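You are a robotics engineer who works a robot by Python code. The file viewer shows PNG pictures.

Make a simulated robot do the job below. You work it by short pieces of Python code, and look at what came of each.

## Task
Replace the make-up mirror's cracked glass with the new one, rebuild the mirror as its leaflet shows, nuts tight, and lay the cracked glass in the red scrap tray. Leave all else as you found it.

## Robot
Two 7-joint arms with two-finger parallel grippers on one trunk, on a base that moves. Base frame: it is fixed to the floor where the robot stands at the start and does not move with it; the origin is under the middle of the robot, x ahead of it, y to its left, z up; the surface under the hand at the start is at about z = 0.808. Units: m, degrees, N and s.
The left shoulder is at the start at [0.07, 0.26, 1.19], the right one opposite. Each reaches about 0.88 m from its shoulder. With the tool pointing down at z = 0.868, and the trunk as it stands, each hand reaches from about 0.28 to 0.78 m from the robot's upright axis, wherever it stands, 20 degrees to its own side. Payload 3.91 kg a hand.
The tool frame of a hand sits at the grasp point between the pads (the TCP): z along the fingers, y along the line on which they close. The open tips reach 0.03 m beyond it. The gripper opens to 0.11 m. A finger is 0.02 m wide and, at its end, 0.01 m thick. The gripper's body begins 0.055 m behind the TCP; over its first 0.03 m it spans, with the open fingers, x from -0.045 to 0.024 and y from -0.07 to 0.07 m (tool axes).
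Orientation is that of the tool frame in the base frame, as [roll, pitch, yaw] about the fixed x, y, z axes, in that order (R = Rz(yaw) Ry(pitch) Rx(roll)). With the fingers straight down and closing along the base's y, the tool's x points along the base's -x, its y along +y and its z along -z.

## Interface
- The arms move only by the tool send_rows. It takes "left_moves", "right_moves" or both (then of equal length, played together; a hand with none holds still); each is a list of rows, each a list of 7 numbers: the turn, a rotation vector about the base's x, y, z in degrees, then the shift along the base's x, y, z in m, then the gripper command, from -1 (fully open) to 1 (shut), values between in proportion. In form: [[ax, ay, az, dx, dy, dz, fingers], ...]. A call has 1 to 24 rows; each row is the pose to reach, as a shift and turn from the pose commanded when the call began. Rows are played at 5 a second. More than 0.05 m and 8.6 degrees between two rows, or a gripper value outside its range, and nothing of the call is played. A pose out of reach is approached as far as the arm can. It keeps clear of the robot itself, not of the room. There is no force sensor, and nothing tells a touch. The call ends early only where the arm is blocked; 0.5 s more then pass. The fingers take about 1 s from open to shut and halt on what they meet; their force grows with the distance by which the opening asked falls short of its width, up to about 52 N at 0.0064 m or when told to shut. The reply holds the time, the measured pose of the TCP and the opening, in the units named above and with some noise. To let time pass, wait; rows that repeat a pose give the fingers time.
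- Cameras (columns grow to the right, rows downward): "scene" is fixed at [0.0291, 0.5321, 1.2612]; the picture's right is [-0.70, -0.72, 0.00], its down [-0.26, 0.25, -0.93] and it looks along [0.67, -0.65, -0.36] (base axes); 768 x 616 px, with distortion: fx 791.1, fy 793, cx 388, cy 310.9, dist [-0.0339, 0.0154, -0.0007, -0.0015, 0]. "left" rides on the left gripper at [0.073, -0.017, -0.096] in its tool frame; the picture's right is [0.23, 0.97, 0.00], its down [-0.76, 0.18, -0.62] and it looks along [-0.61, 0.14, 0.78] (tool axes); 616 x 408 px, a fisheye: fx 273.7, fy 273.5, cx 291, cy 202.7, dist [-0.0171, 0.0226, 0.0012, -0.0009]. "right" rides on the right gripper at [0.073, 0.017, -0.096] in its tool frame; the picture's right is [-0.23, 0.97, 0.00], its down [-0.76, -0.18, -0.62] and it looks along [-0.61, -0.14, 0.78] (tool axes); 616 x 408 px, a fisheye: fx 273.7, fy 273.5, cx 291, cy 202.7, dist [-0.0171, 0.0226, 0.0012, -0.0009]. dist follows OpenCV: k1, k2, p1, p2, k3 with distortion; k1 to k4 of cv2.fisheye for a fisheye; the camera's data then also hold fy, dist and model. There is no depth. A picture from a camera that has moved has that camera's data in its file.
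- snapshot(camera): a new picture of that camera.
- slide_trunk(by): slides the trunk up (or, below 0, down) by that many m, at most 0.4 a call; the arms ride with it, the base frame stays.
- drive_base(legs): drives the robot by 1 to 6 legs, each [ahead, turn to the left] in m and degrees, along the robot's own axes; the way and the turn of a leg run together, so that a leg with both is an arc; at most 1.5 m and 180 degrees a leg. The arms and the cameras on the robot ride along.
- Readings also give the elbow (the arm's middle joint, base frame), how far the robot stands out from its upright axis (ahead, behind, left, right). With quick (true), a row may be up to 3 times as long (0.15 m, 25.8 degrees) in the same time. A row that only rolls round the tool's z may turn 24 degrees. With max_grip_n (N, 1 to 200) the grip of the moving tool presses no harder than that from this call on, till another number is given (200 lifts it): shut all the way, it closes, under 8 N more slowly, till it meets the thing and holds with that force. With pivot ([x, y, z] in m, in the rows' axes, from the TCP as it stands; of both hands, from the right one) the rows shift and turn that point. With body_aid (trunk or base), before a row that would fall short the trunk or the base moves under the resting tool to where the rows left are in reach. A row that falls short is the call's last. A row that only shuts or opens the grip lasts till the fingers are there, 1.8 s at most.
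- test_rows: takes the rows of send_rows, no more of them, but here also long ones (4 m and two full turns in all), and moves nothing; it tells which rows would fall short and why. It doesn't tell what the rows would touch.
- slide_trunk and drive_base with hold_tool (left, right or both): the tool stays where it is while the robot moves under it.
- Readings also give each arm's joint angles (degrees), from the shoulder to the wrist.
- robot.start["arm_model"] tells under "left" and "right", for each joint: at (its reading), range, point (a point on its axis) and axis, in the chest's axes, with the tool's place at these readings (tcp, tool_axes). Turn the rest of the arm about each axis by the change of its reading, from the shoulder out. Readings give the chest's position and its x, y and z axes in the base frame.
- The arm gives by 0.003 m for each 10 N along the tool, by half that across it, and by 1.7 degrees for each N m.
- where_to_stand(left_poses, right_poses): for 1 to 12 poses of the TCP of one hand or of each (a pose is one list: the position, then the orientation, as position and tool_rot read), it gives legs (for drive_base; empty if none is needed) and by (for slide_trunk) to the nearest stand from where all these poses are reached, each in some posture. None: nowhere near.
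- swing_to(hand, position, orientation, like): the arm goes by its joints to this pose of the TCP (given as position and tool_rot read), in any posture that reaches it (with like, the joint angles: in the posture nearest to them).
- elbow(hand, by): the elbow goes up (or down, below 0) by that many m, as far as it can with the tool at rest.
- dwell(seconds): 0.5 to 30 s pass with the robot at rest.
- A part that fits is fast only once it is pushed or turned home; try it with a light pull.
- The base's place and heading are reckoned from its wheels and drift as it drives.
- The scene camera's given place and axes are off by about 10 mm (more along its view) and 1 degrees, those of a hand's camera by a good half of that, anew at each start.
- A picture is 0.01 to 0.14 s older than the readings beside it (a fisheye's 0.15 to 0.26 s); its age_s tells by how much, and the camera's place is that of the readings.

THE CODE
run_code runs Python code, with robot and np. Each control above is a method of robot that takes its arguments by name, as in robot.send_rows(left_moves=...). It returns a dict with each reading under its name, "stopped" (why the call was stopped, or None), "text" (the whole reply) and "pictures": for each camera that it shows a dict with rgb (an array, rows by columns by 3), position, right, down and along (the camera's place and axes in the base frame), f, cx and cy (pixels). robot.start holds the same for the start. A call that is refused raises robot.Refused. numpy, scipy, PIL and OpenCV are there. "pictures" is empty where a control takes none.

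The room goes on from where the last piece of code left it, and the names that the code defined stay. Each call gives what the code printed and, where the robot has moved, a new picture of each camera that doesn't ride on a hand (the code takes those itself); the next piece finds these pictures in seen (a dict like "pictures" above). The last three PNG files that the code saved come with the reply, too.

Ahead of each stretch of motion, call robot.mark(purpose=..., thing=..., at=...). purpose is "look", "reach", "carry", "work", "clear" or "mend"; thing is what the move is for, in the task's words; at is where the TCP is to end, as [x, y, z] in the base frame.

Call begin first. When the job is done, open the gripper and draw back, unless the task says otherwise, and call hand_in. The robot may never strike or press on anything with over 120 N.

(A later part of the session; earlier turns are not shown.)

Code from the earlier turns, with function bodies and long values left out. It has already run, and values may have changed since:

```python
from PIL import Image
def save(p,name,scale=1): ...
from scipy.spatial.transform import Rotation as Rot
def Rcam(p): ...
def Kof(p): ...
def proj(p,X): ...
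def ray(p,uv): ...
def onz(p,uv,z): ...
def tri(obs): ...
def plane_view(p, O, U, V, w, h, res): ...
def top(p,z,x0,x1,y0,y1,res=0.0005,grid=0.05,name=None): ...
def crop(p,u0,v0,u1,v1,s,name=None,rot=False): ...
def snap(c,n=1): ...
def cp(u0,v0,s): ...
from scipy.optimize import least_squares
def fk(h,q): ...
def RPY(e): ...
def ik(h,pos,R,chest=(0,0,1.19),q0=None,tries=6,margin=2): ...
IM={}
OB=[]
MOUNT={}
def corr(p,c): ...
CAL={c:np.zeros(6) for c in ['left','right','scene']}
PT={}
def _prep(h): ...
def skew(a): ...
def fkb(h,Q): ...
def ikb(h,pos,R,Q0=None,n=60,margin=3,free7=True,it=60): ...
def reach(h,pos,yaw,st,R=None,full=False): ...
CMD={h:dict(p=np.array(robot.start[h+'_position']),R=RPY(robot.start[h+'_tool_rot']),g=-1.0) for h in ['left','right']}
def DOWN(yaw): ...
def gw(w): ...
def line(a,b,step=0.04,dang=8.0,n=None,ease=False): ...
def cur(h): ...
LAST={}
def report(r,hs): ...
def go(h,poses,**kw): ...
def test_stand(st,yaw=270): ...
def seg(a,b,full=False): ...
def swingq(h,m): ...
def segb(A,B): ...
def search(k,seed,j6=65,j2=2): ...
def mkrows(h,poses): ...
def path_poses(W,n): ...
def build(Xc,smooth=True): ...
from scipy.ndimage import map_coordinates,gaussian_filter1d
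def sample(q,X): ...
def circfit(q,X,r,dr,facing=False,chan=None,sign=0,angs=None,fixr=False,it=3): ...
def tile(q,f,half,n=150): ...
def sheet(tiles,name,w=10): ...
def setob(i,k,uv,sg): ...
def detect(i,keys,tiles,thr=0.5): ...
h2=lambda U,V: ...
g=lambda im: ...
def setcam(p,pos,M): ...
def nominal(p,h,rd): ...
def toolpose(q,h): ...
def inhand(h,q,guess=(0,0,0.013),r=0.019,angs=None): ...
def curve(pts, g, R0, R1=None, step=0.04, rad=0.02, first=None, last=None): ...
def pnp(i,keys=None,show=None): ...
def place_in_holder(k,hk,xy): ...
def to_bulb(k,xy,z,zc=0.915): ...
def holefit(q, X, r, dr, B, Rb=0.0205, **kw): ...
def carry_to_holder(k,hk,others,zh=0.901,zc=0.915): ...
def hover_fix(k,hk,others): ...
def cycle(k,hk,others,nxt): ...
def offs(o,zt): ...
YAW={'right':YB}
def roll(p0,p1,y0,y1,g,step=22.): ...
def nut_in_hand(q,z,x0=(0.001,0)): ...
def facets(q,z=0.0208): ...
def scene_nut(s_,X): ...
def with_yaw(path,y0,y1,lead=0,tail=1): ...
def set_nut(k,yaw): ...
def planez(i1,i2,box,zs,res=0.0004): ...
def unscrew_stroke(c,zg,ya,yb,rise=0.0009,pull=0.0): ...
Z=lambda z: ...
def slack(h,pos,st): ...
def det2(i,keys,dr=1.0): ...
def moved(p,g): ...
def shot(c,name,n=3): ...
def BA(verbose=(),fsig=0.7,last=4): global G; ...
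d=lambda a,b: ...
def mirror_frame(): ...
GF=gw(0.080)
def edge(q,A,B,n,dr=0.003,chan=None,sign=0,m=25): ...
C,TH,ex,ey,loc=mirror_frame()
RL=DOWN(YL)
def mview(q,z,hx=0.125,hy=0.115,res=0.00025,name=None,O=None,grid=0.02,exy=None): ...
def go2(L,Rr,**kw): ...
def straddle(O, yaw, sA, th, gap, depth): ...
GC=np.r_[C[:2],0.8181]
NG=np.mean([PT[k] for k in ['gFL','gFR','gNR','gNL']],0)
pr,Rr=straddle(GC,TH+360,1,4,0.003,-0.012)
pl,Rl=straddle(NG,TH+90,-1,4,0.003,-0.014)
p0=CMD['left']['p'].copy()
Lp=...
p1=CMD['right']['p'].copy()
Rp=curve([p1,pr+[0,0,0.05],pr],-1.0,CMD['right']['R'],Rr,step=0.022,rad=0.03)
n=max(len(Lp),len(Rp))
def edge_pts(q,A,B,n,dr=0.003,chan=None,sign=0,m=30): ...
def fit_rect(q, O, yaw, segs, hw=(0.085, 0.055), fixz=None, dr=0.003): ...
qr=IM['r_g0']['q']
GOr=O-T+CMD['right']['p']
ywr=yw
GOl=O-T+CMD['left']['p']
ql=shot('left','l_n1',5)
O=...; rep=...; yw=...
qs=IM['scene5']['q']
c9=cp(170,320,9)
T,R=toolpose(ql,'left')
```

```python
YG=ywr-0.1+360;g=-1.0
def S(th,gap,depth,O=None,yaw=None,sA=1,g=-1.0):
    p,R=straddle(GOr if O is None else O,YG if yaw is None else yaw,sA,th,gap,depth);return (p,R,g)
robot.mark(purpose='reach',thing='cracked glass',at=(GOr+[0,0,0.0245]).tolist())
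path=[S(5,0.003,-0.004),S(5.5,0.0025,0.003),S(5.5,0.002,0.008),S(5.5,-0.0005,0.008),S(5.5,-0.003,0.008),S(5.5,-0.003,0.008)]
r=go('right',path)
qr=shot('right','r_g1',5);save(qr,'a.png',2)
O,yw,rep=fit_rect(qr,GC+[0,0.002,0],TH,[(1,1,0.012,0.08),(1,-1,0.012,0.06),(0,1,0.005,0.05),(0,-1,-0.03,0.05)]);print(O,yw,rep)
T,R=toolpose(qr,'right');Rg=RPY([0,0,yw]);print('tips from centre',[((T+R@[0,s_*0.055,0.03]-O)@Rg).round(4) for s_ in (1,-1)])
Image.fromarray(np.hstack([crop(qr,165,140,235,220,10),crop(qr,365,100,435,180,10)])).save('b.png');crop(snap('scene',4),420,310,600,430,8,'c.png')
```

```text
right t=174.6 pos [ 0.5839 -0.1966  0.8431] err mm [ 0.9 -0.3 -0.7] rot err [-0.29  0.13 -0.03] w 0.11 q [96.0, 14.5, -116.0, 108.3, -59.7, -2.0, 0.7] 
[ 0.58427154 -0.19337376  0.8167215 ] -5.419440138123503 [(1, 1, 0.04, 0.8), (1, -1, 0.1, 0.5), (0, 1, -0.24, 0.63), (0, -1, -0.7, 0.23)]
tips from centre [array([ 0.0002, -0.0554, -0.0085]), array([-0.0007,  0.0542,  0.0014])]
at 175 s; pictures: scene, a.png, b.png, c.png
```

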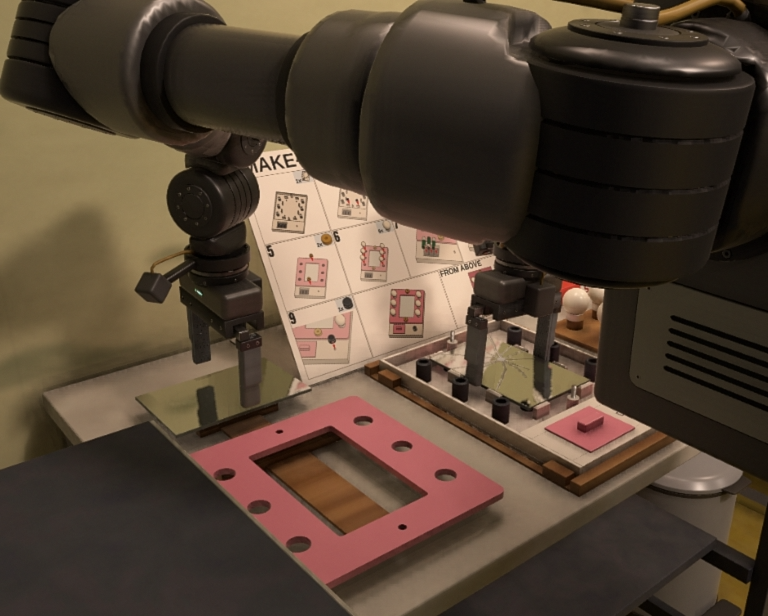

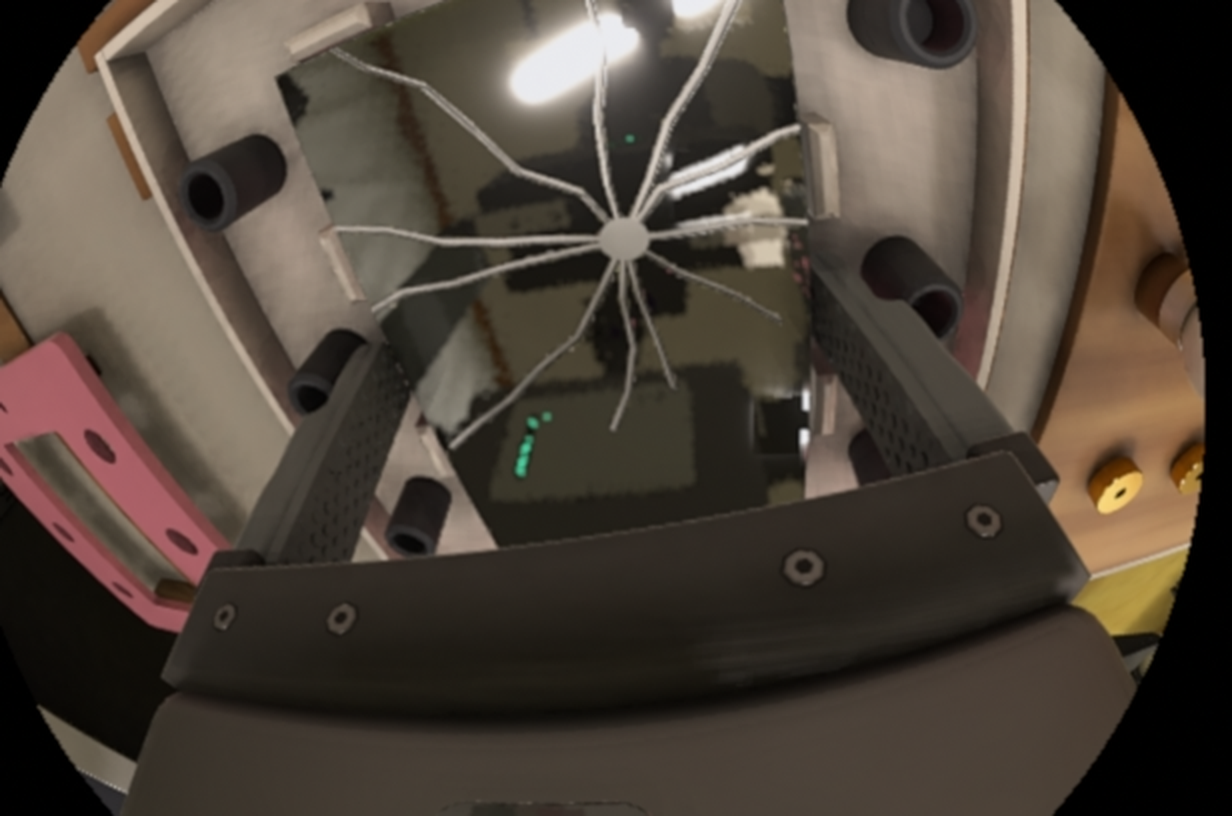

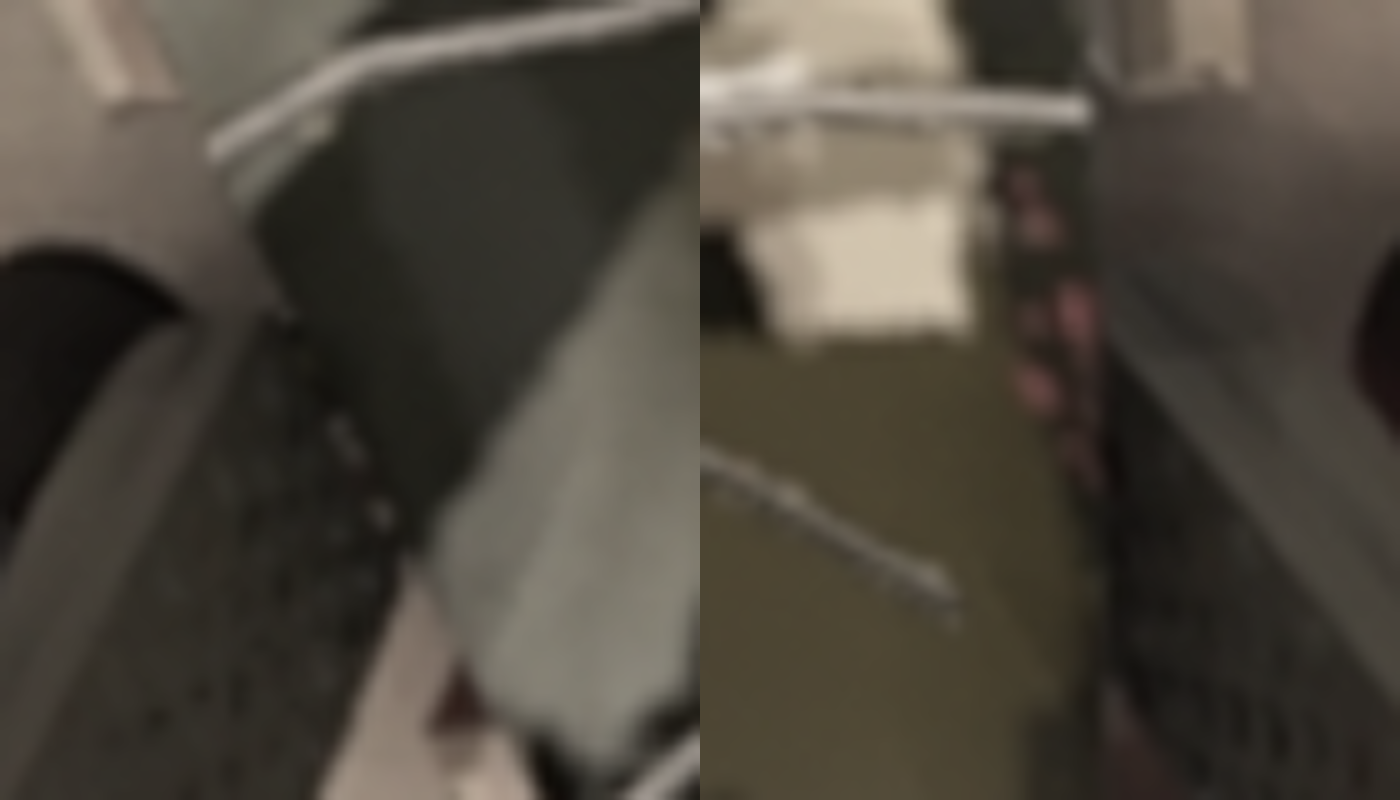

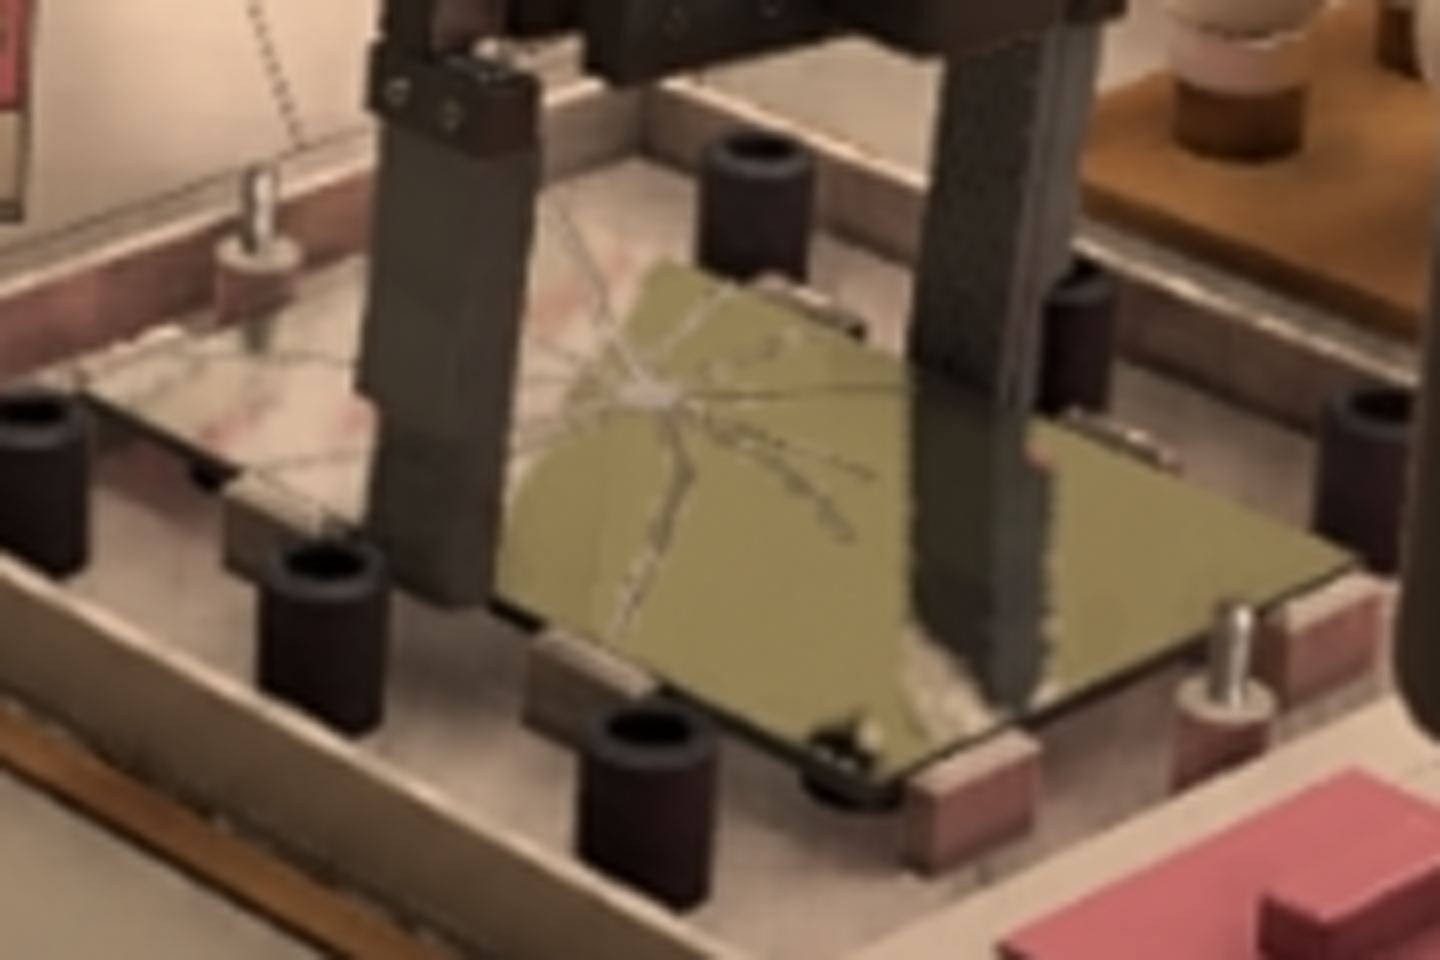

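```python
path=[S(5.5,-0.004,0.008),S(4.5,-0.004,0.008),S(3.3,-0.004,0.008),S(2.2,-0.004,0.008),S(2.2,-0.004,0.008)]
r=go('right',path)
qr=shot('right','r_g2',5)
O,yw,rep=fit_rect(qr,O,yw,[(1,1,0.012,0.08),(1,-1,0.012,0.06),(0,1,0.02,0.05),(1,1,-0.075,-0.05),(1,-1,-0.07,-0.05)]);print(O,yw,rep)
T,R=toolpose(qr,'right');Rg=RPY([0,0,yw]);print('tips from centre',[((T+R@[0,s_*0.055,0.03]-O)@Rg).round(4) for s_ in (1,-1)])
Image.fromarray(np.hstack([crop(qr,165,140,235,220,10),crop(qr,365,100,435,180,10)])).save('b.png');crop(snap('scene',4),420,310,600,430,8,'c.png')
```

```text
right t=175.7 pos [ 0.5833 -0.1956  0.8394] err mm [ 0.  -2.3 -1.4] rot err [-0.48  0.24  0.07] w 0.11 q [96.2, 11.5, -116.8, 106.7, -62.1, -1.2, 2.2] 
[ 0.58424352 -0.19525313  0.81540278] -4.781287696337651 [(1, 1, 0.19, 0.83), (1, -1, 0.15, 0.57), (0, 1, 0.0, 0.73), (1, 1, -0.06, 1.0), (1, -1, -0.13, 0.77)]
tips from centre [array([-0.0009, -0.0547, -0.0076]), array([-0.0009,  0.0553, -0.0043])]
at 176 s; pictures: scene, b.png, c.png
```

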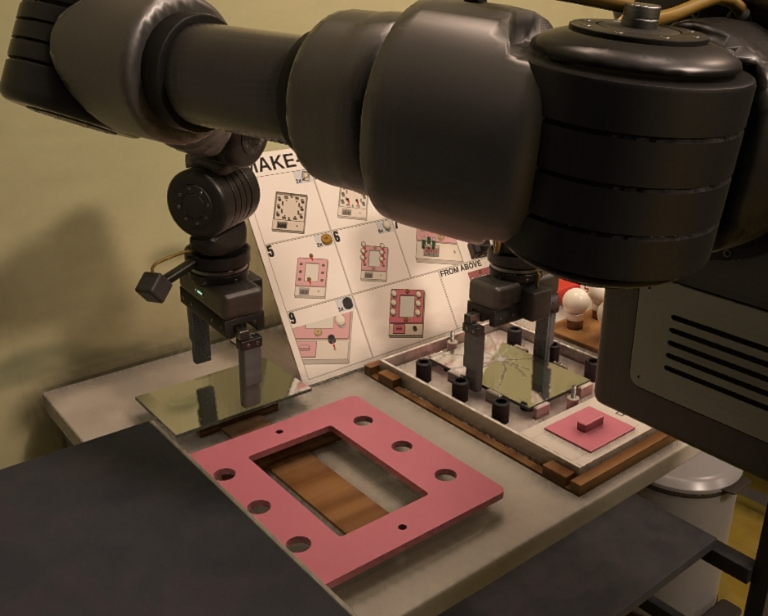

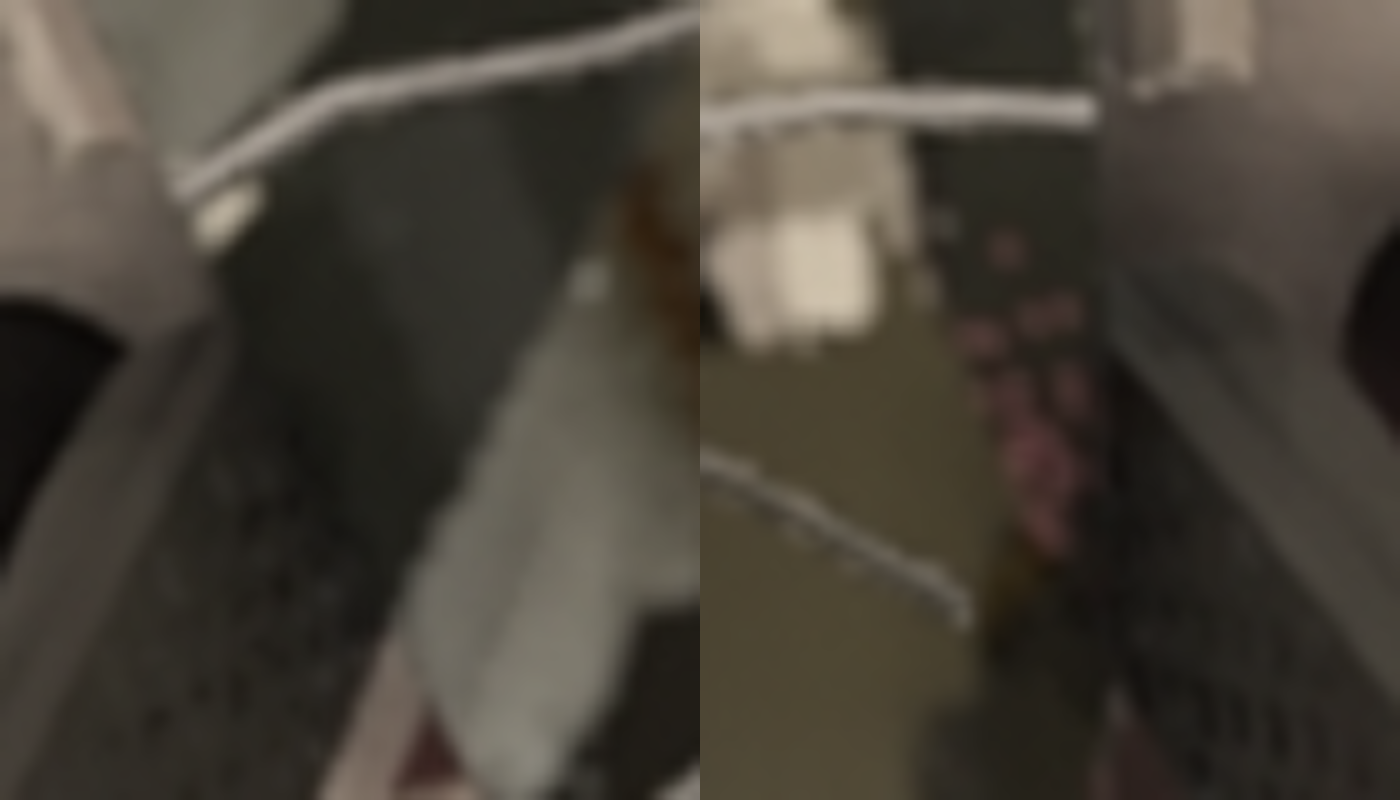

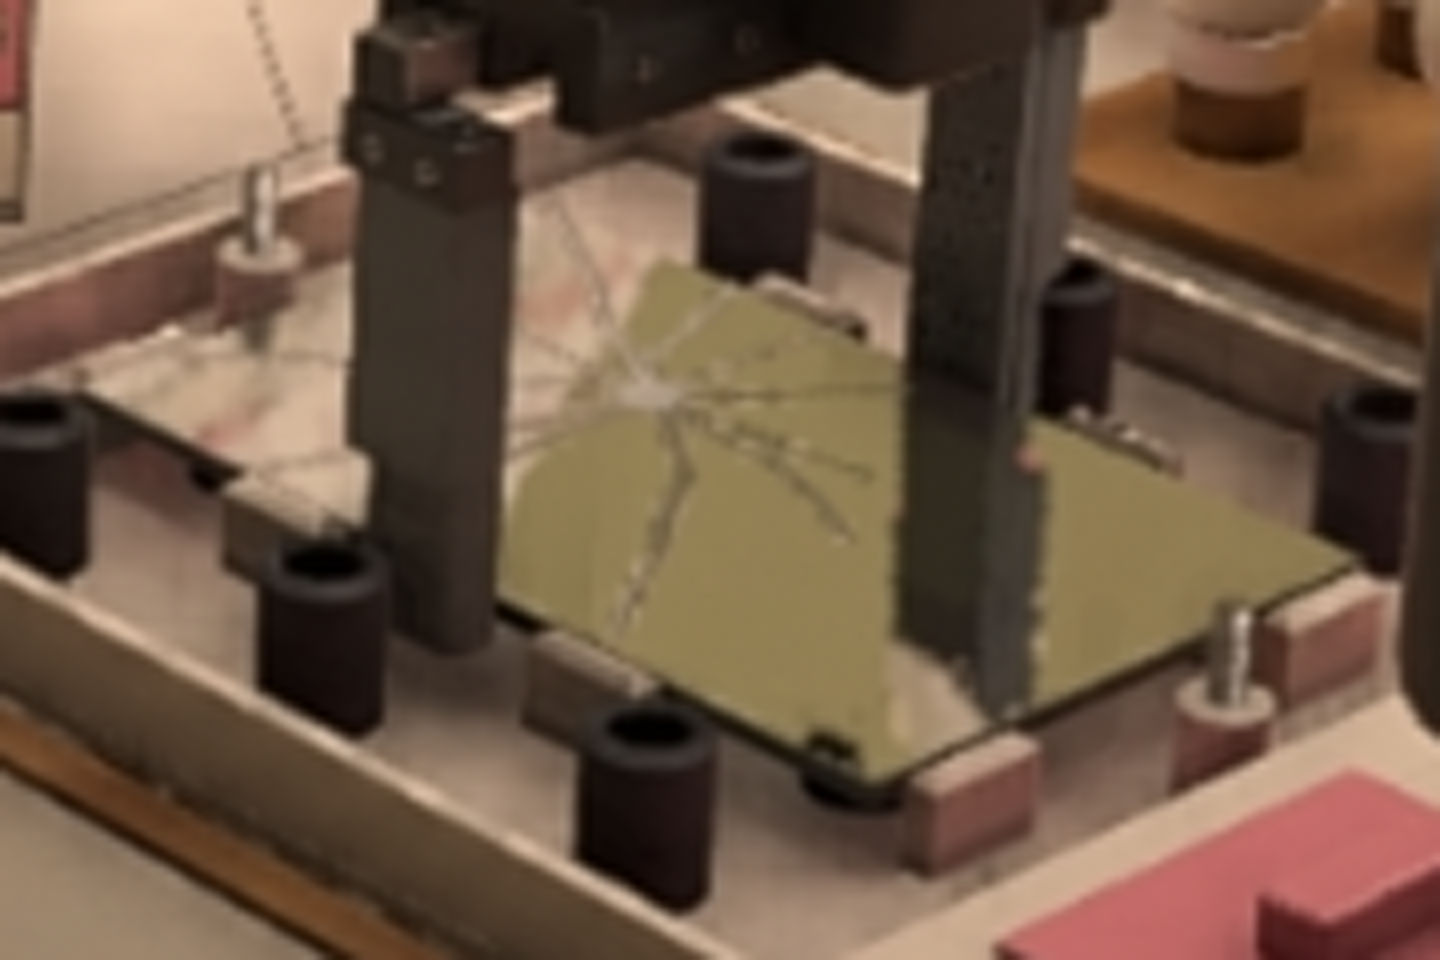

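```python
pg,Rg_,_=S(0,-0.001,0.006)
r=go('right',[S(1.1,-0.0025,0.007),(pg,Rg_,-1.0),(pg,Rg_,1.0)],max_grip_n=20)
robot.mark(purpose='carry',thing='cracked glass',at=[0.761,-0.552,0.832])
r=go('right',[(pg+[0,0,z],Rg_,1.0) for z in (0.003,0.008,0.016,0.024,0.028)])
qr=shot('right','r_g3',4);save(qr,'a.png',2)
def rect_in_hand(h,q,z,segs,x0=0.0):
    # glass pose in the tool frame, seen as if the tool pointed down at yaw 0 from the origin
    m=corr(MOUNT[h],CAL[h]);R0=DOWN(0);m=setcam(m,R0@m['position'],Rcam(m)@R0.T);m['rgb']=q['rgb']
    return fit_rect(m,np.array([x0,0,-z]),0.0,segs)
print(rect_in_hand('right',qr,0.024,[(1,1,0.012,0.08),(1,-1,0.012,0.06),(0,1,0.02,0.05),(1,1,-0.07,-0.02),(1,-1,-0.065,-0.02)]))
TC=np.array([0.761,-0.552,0])
Image.fromarray(np.hstack([mview(IM[i]['q'],0.829,hx=0.11,hy=0.13,res=0.0004,O=TC) for i in ['right1','hovH23']])).save('b.png')
Image.fromarray(np.hstack([mview(IM[i]['q'],0.7985,hx=0.11,hy=0.13,res=0.0004,O=TC) for i in ['hovH11','hovH23']])).save('c.png')
```

```text
right t=177.0 pos [ 0.5835 -0.1951  0.8393] err mm [ 0.4  0.  -1.4] rot err [ 0.11  0.09 -0.03] w 0.1099 q [96.4, 10.2, -117.0, 106.1, -63.3, -0.8, 3.0] 
right t=178.5 pos [ 0.5825 -0.1961  0.8679] err mm [-0.6 -1.  -0.8] rot err [ 0.01  0.1  -0.13] w 0.1097 q [100.1, 10.7, -116.0, 108.4, -64.1, 2.2, 4.8] 
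(array([ 0.00024006, -0.00024078, -0.02256381]), np.float64(0.15888806379969425), [(1, 1, 0.08, 0.9), (1, -1, 0.06, 0.87), (0, 1, 0.0, 1.0), (1, 1, -0.13, 0.77), (1, -1, -0.17, 0.8)])
at 178 s; pictures: scene, a.png, b.png, c.png
```

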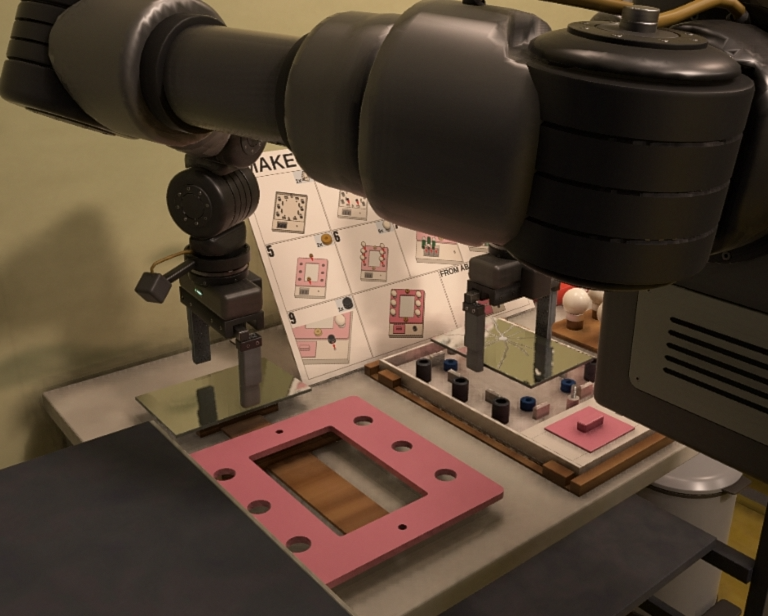

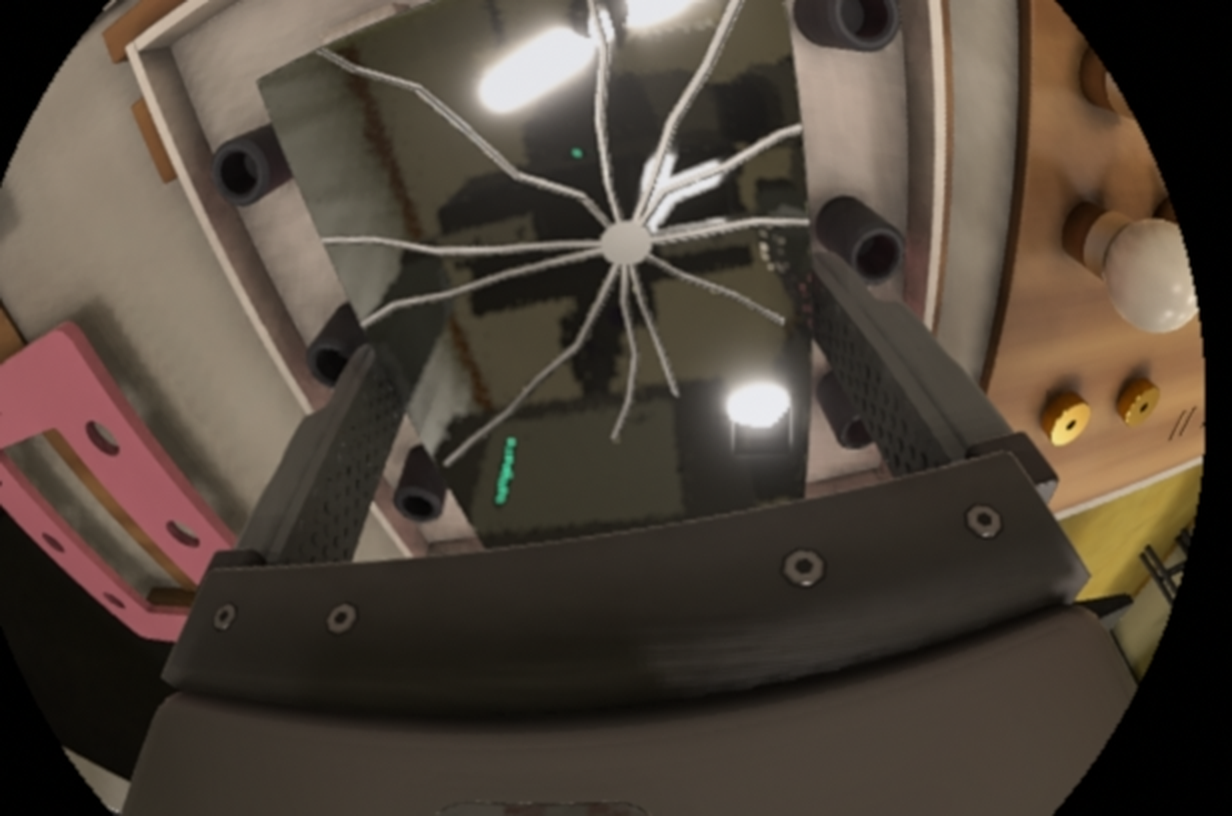

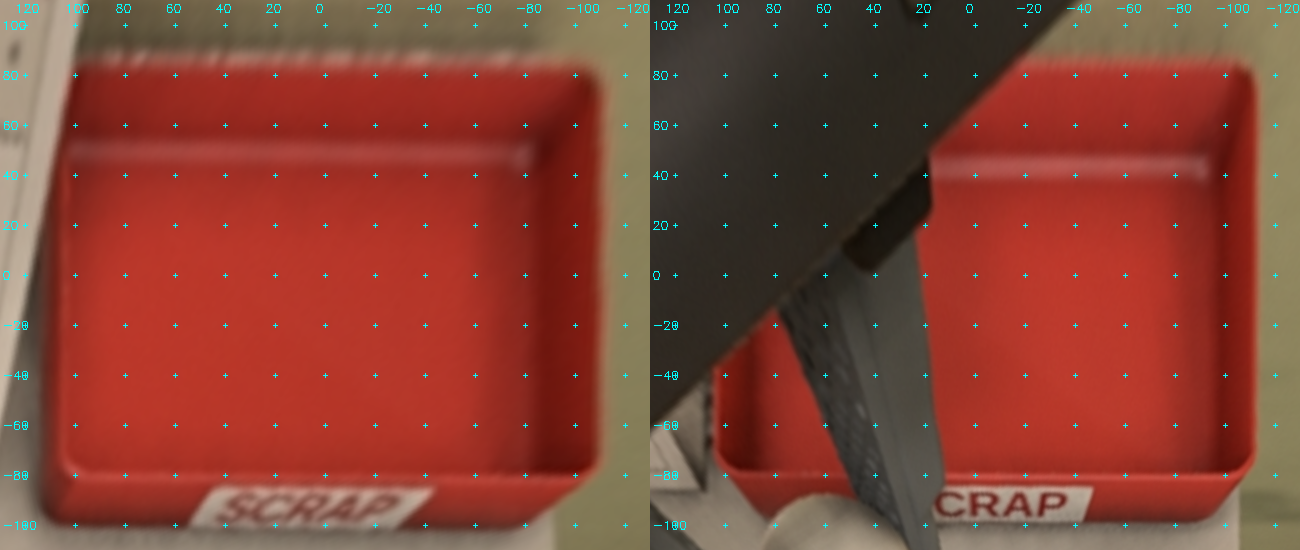

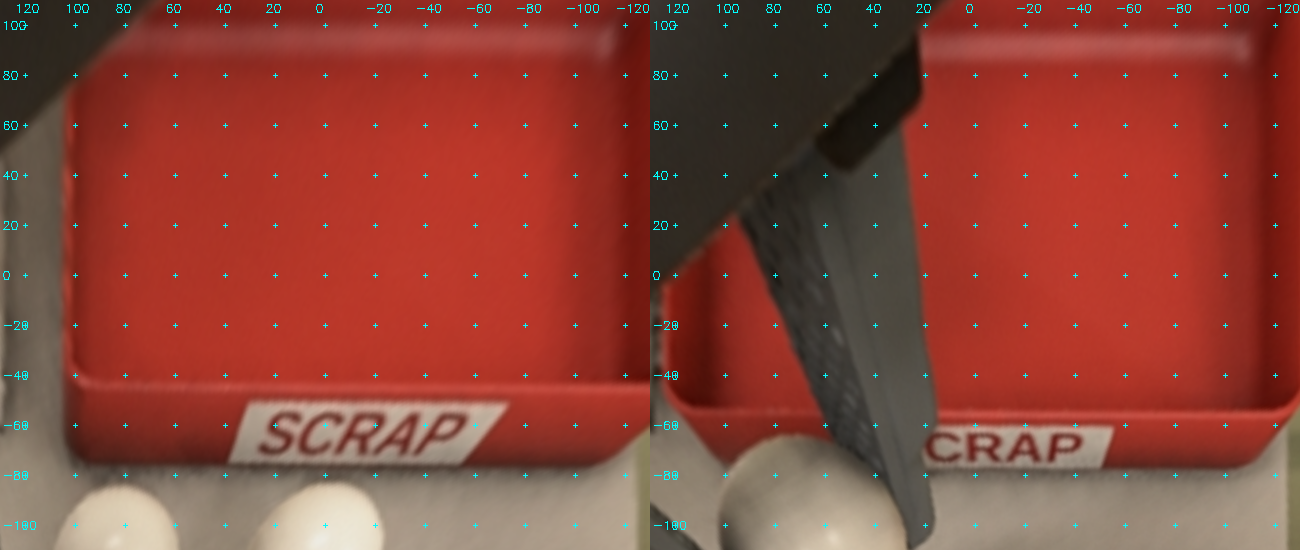

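```python
TC=np.array([0.7625,-0.5555,0.0]);RT=DOWN(TH+270);p0=CMD['right']['p'].copy();e=TC+Z(0.8328)
path=curve([p0,[0.585,-0.24,0.915],[0.64,-0.48,0.92],TC+Z(0.895),TC+Z(0.85)],1.0,CMD['right']['R'],RT,step=0.04,rad=0.03)
n=len(path);path=with_yaw(path,YG,TH+270,lead=1,tail=3)+[(e+Z(0.007),RT,1.0),(e+Z(0.002),RT,1.0),(e,RT,1.0)]
print(len(path),np.array([p for p,_,_ in path]).round(3).tolist());t=robot.test_rows(right_moves=mkrows('right',path))['text'];print(t)
# clearance of the glass's corners from the leaflet's plane and right edge
lfR=PT['lfR'];nrm=np.array([-np.cos(np.radians(30.3))*ex[0],-np.cos(np.radians(30.3))*ex[1],np.sin(np.radians(30.3))])
cl=[]
for p_,R_,_ in path:
    Pc=np.array([p_+R_@[a,b,0.024] for a in np.linspace(-0.085,0.085,9) for b in (-0.065,0.065)]);cl.append(np.maximum((Pc-lfR)@nrm,-(Pc-lfR)@ey).min())
print(np.round(cl,3))
```

```text
19 [[0.584, -0.212, 0.886], [0.585, -0.231, 0.902], [0.589, -0.255, 0.911], [0.595, -0.283, 0.915], [0.602, -0.314, 0.917], [0.609, -0.346, 0.917], [0.617, -0.381, 0.918], [0.625, -0.416, 0.919], [0.633, -0.45, 0.919], [0.651, -0.48, 0.917], [0.676, -0.502, 0.913], [0.702, -0.518, 0.907], [0.726, -0.533, 0.902], [0.747, -0.546, 0.892], [0.761, -0.555, 0.874], [0.762, -0.556, 0.85], [0.762, -0.556, 0.84], [0.762, -0.556, 0.835], [0.762, -0.556, 0.833]]
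every row is in reach
[0.079 0.078 0.072 0.063 0.053 0.044 0.036 0.033 0.043 0.042 0.025 0.008
 0.028 0.039 0.047 0.047 0.047 0.047 0.047]
at 178 s; pictures: scene
```

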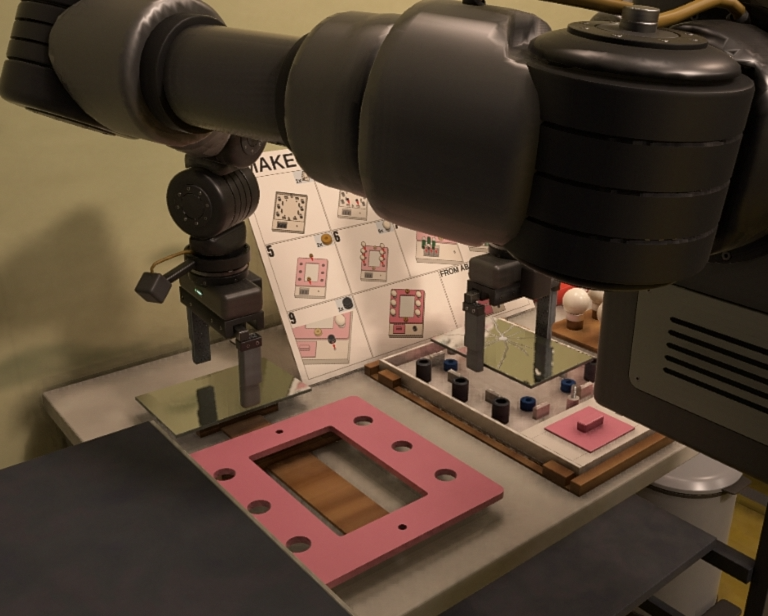

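```python
path=curve([p0,[0.58,-0.24,0.915],[0.62,-0.535,0.92],TC+Z(0.895),TC+Z(0.85)],1.0,CMD['right']['R'],RT,step=0.042,rad=0.03)
path=with_yaw(path,YG,TH+270,lead=1,tail=3)+[(e+Z(0.007),RT,1.0),(e+Z(0.002),RT,1.0),(e,RT,1.0)]
cl=[]
for p_,R_,_ in path:
    Pc=np.array([p_+R_@[a,b,0.024] for a in np.linspace(-0.085,0.085,9) for b in (-0.065,0.065)]);cl.append(np.maximum((Pc-lfR)@nrm,-(Pc-lfR)@ey).min())
t=robot.test_rows(right_moves=mkrows('right',path))['text'];print(len(path),t,np.round(cl,3),np.array([p for p,_,_ in path])[-8:].round(3).tolist())
if 'every row' in t and min(cl)>0.025:
    robot.mark(purpose='carry',thing='cracked glass',at=e.tolist())
    r=go('right',path);YAW['right']=TH+270
    qr=shot('right','r_t0',4);save(qr,'a.png',2)
    print(rect_in_hand('right',qr,0.0226,[(1,1,0.012,0.08),(1,-1,0.012,0.06),(0,1,0.02,0.05),(1,1,-0.07,-0.02),(1,-1,-0.065,-0.02)]))
    crop(shot('scene','scene6',6),360,290,620,470,5.8,'b.png')
```

```text
19 every row is in reach [0.082 0.082 0.077 0.069 0.061 0.053 0.047 0.053 0.067 0.07  0.046 0.035
 0.045 0.046 0.047 0.047 0.047 0.047 0.047] [[0.682, -0.544, 0.909], [0.713, -0.548, 0.903], [0.741, -0.552, 0.894], [0.76, -0.555, 0.876], [0.762, -0.556, 0.85], [0.762, -0.556, 0.84], [0.762, -0.556, 0.835], [0.762, -0.556, 0.833]]
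right t=182.9 pos [ 0.7623 -0.556   0.8331] err mm [-0.2 -0.5  0.3] rot err [-0.1   0.01  0.04] w 0.1097 q [87.5, 18.3, -137.3, 25.7, -61.9, 40.5, 18.0] 
(array([-9.64947577e-05, -1.90922608e-04, -2.25314066e-02]), np.float64(-0.00454262119814236), [(1, 1, 0.0, 0.97), (1, -1, 0.06, 0.93), (0, 1, 0.0, 1.0), (1, 1, -0.02, 1.0), (1, -1, -0.01, 1.0)])
at 183 s; pictures: scene, a.png, b.png
```

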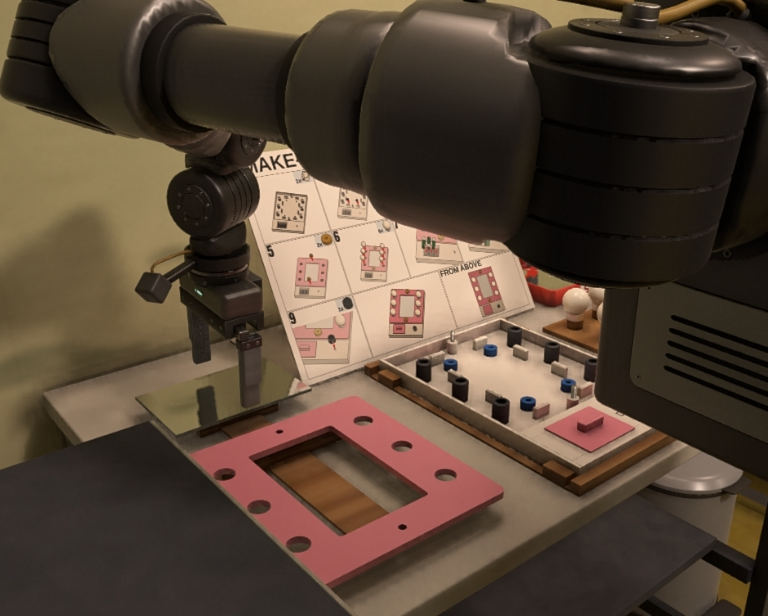

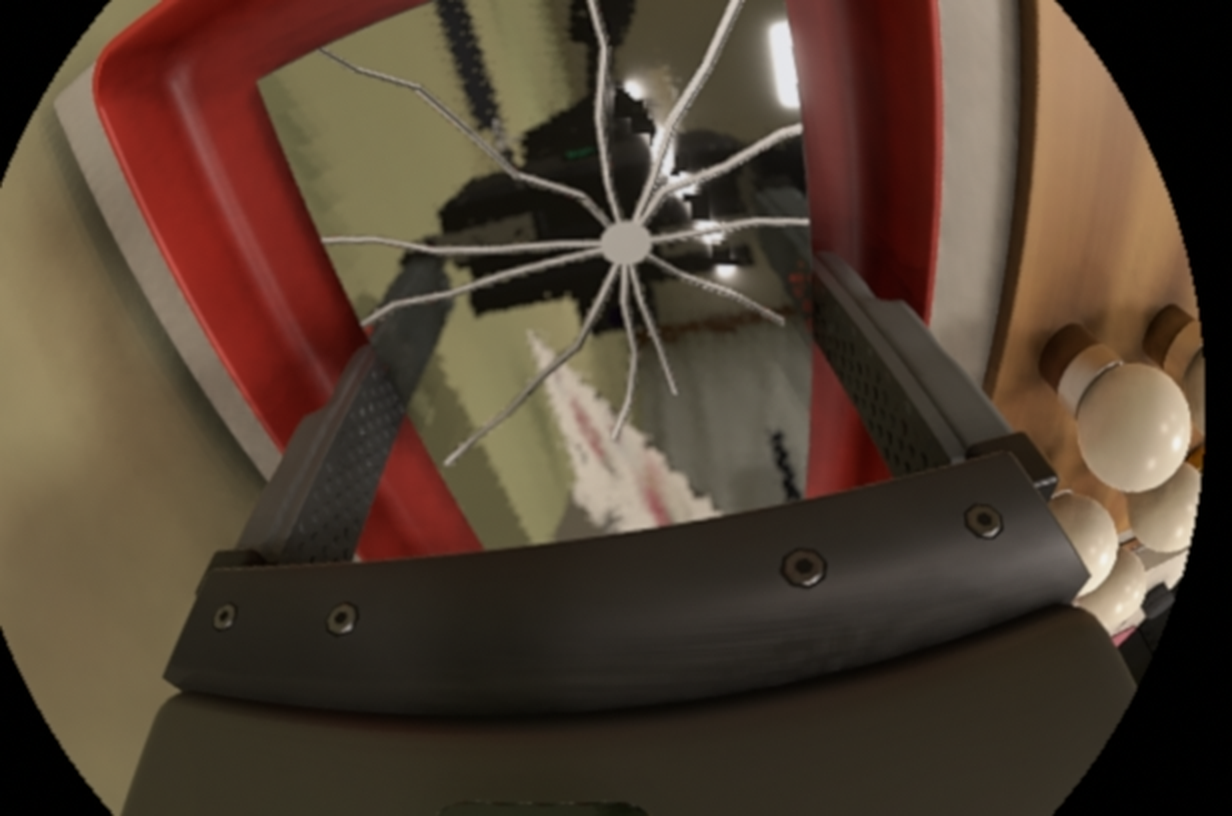

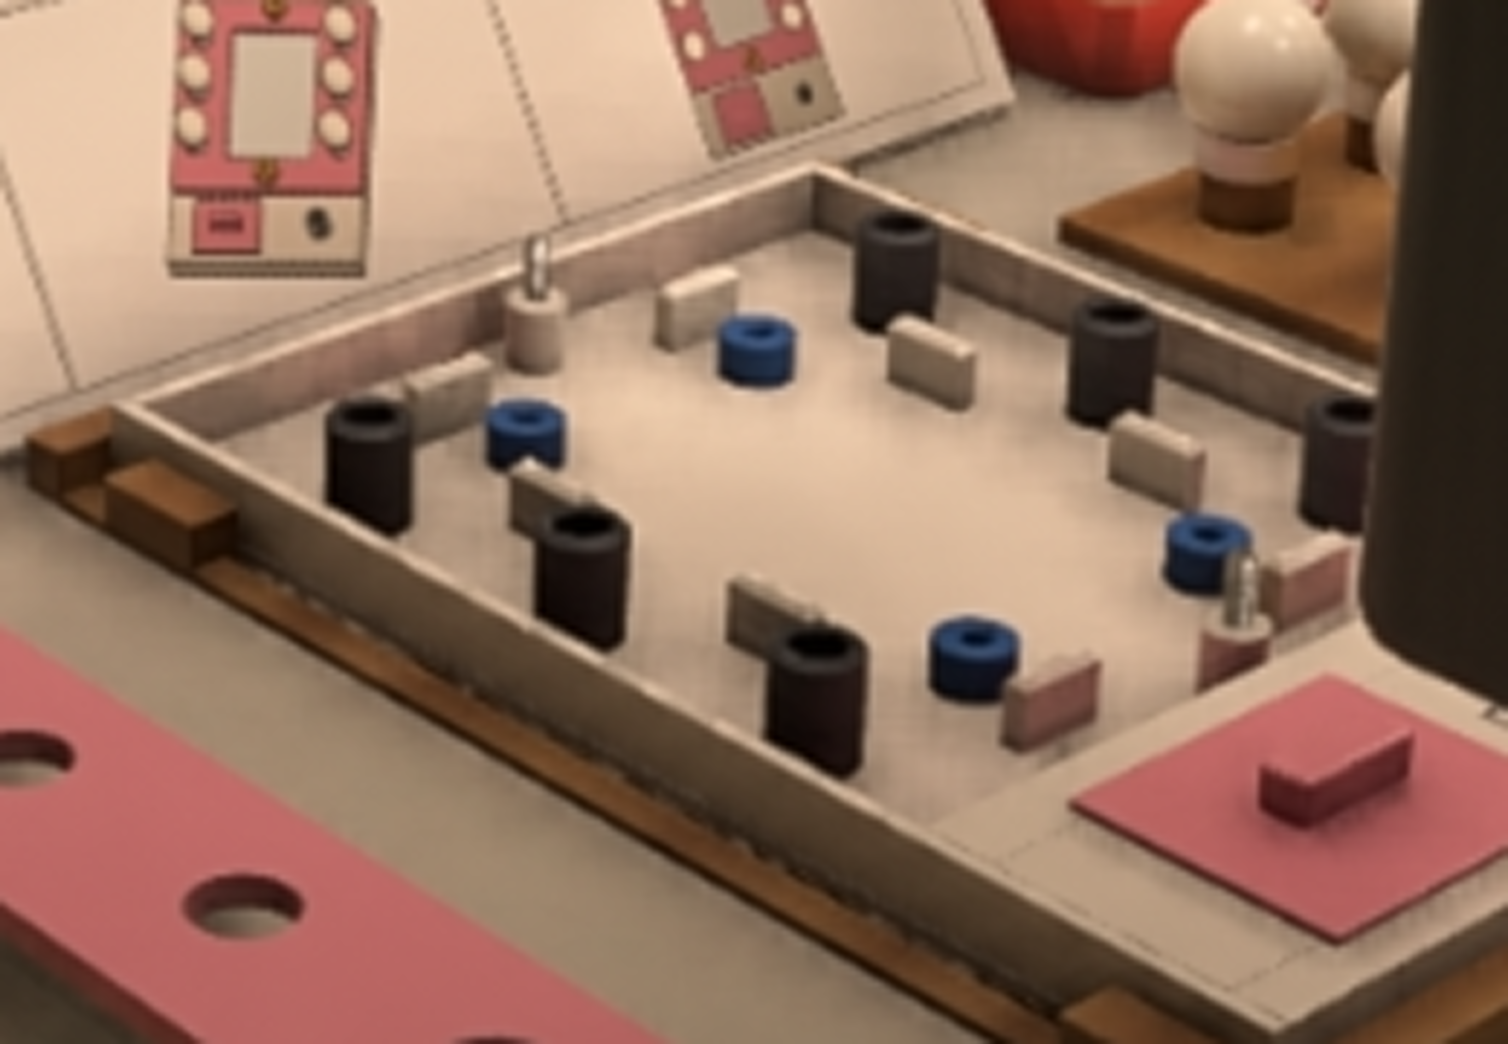

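```python
robot.mark(purpose='clear',thing='cracked glass',at=(TC+Z(0.90)).tolist())
r=go('right',[(e,RT,-1.0),(e,RT,-1.0),(e,RT,-1.0)])
qr=shot('right','r_t1',4);save(qr,'a.png',2)
print(rect_in_hand('right',qr,0.0255,[(1,1,0.012,0.08),(1,-1,0.012,0.06),(0,1,0.02,0.05),(1,1,-0.07,-0.02),(1,-1,-0.065,-0.02)]))
ql=shot('left','l_n2',5);print(LAST['left_gripper_width'],LAST['left_position'],LAST['left_tool_rot'])
O,yw,rep=fit_rect(ql,NG,TH+90,[(1,1,-0.08,0.06),(1,-1,-0.08,0.08),(0,1,-0.05,0.0),(0,-1,-0.05,0.05)],dr=0.004);print(O,yw,rep)
mview(ql,O[2],hx=0.09,hy=0.11,res=0.0002,name='b.png',O=O)
```

```text
right t=183.6 pos [ 0.7623 -0.5559  0.8331] err mm [-0.2 -0.4  0.3] rot err [-0.   -0.    0.04] w 0.11 q [87.5, 18.3, -137.3, 25.6, -61.8, 40.6, 18.0] 
(array([-0.00029898,  0.00019391, -0.0225607 ]), np.float64(0.1528589086566005), [(1, 1, -1.35, 0.0), (1, -1, -0.17, 0.7), (0, 1, 0.01, 1.0), (1, 1, 0.16, 0.7), (1, -1, 0.05, 1.0)])
0.1082 [0.7589, 0.0997, 0.8701] [176.0, 0.1, 84.8]
[0.76454922 0.09947919 0.82231943] 85.28664832188021 [(1, 1, -0.04, 0.8), (1, -1, -0.01, 0.97), (0, 1, -0.0, 1.0), (0, -1, 0.05, 0.7)]
at 184 s; pictures: scene, a.png, b.png
```

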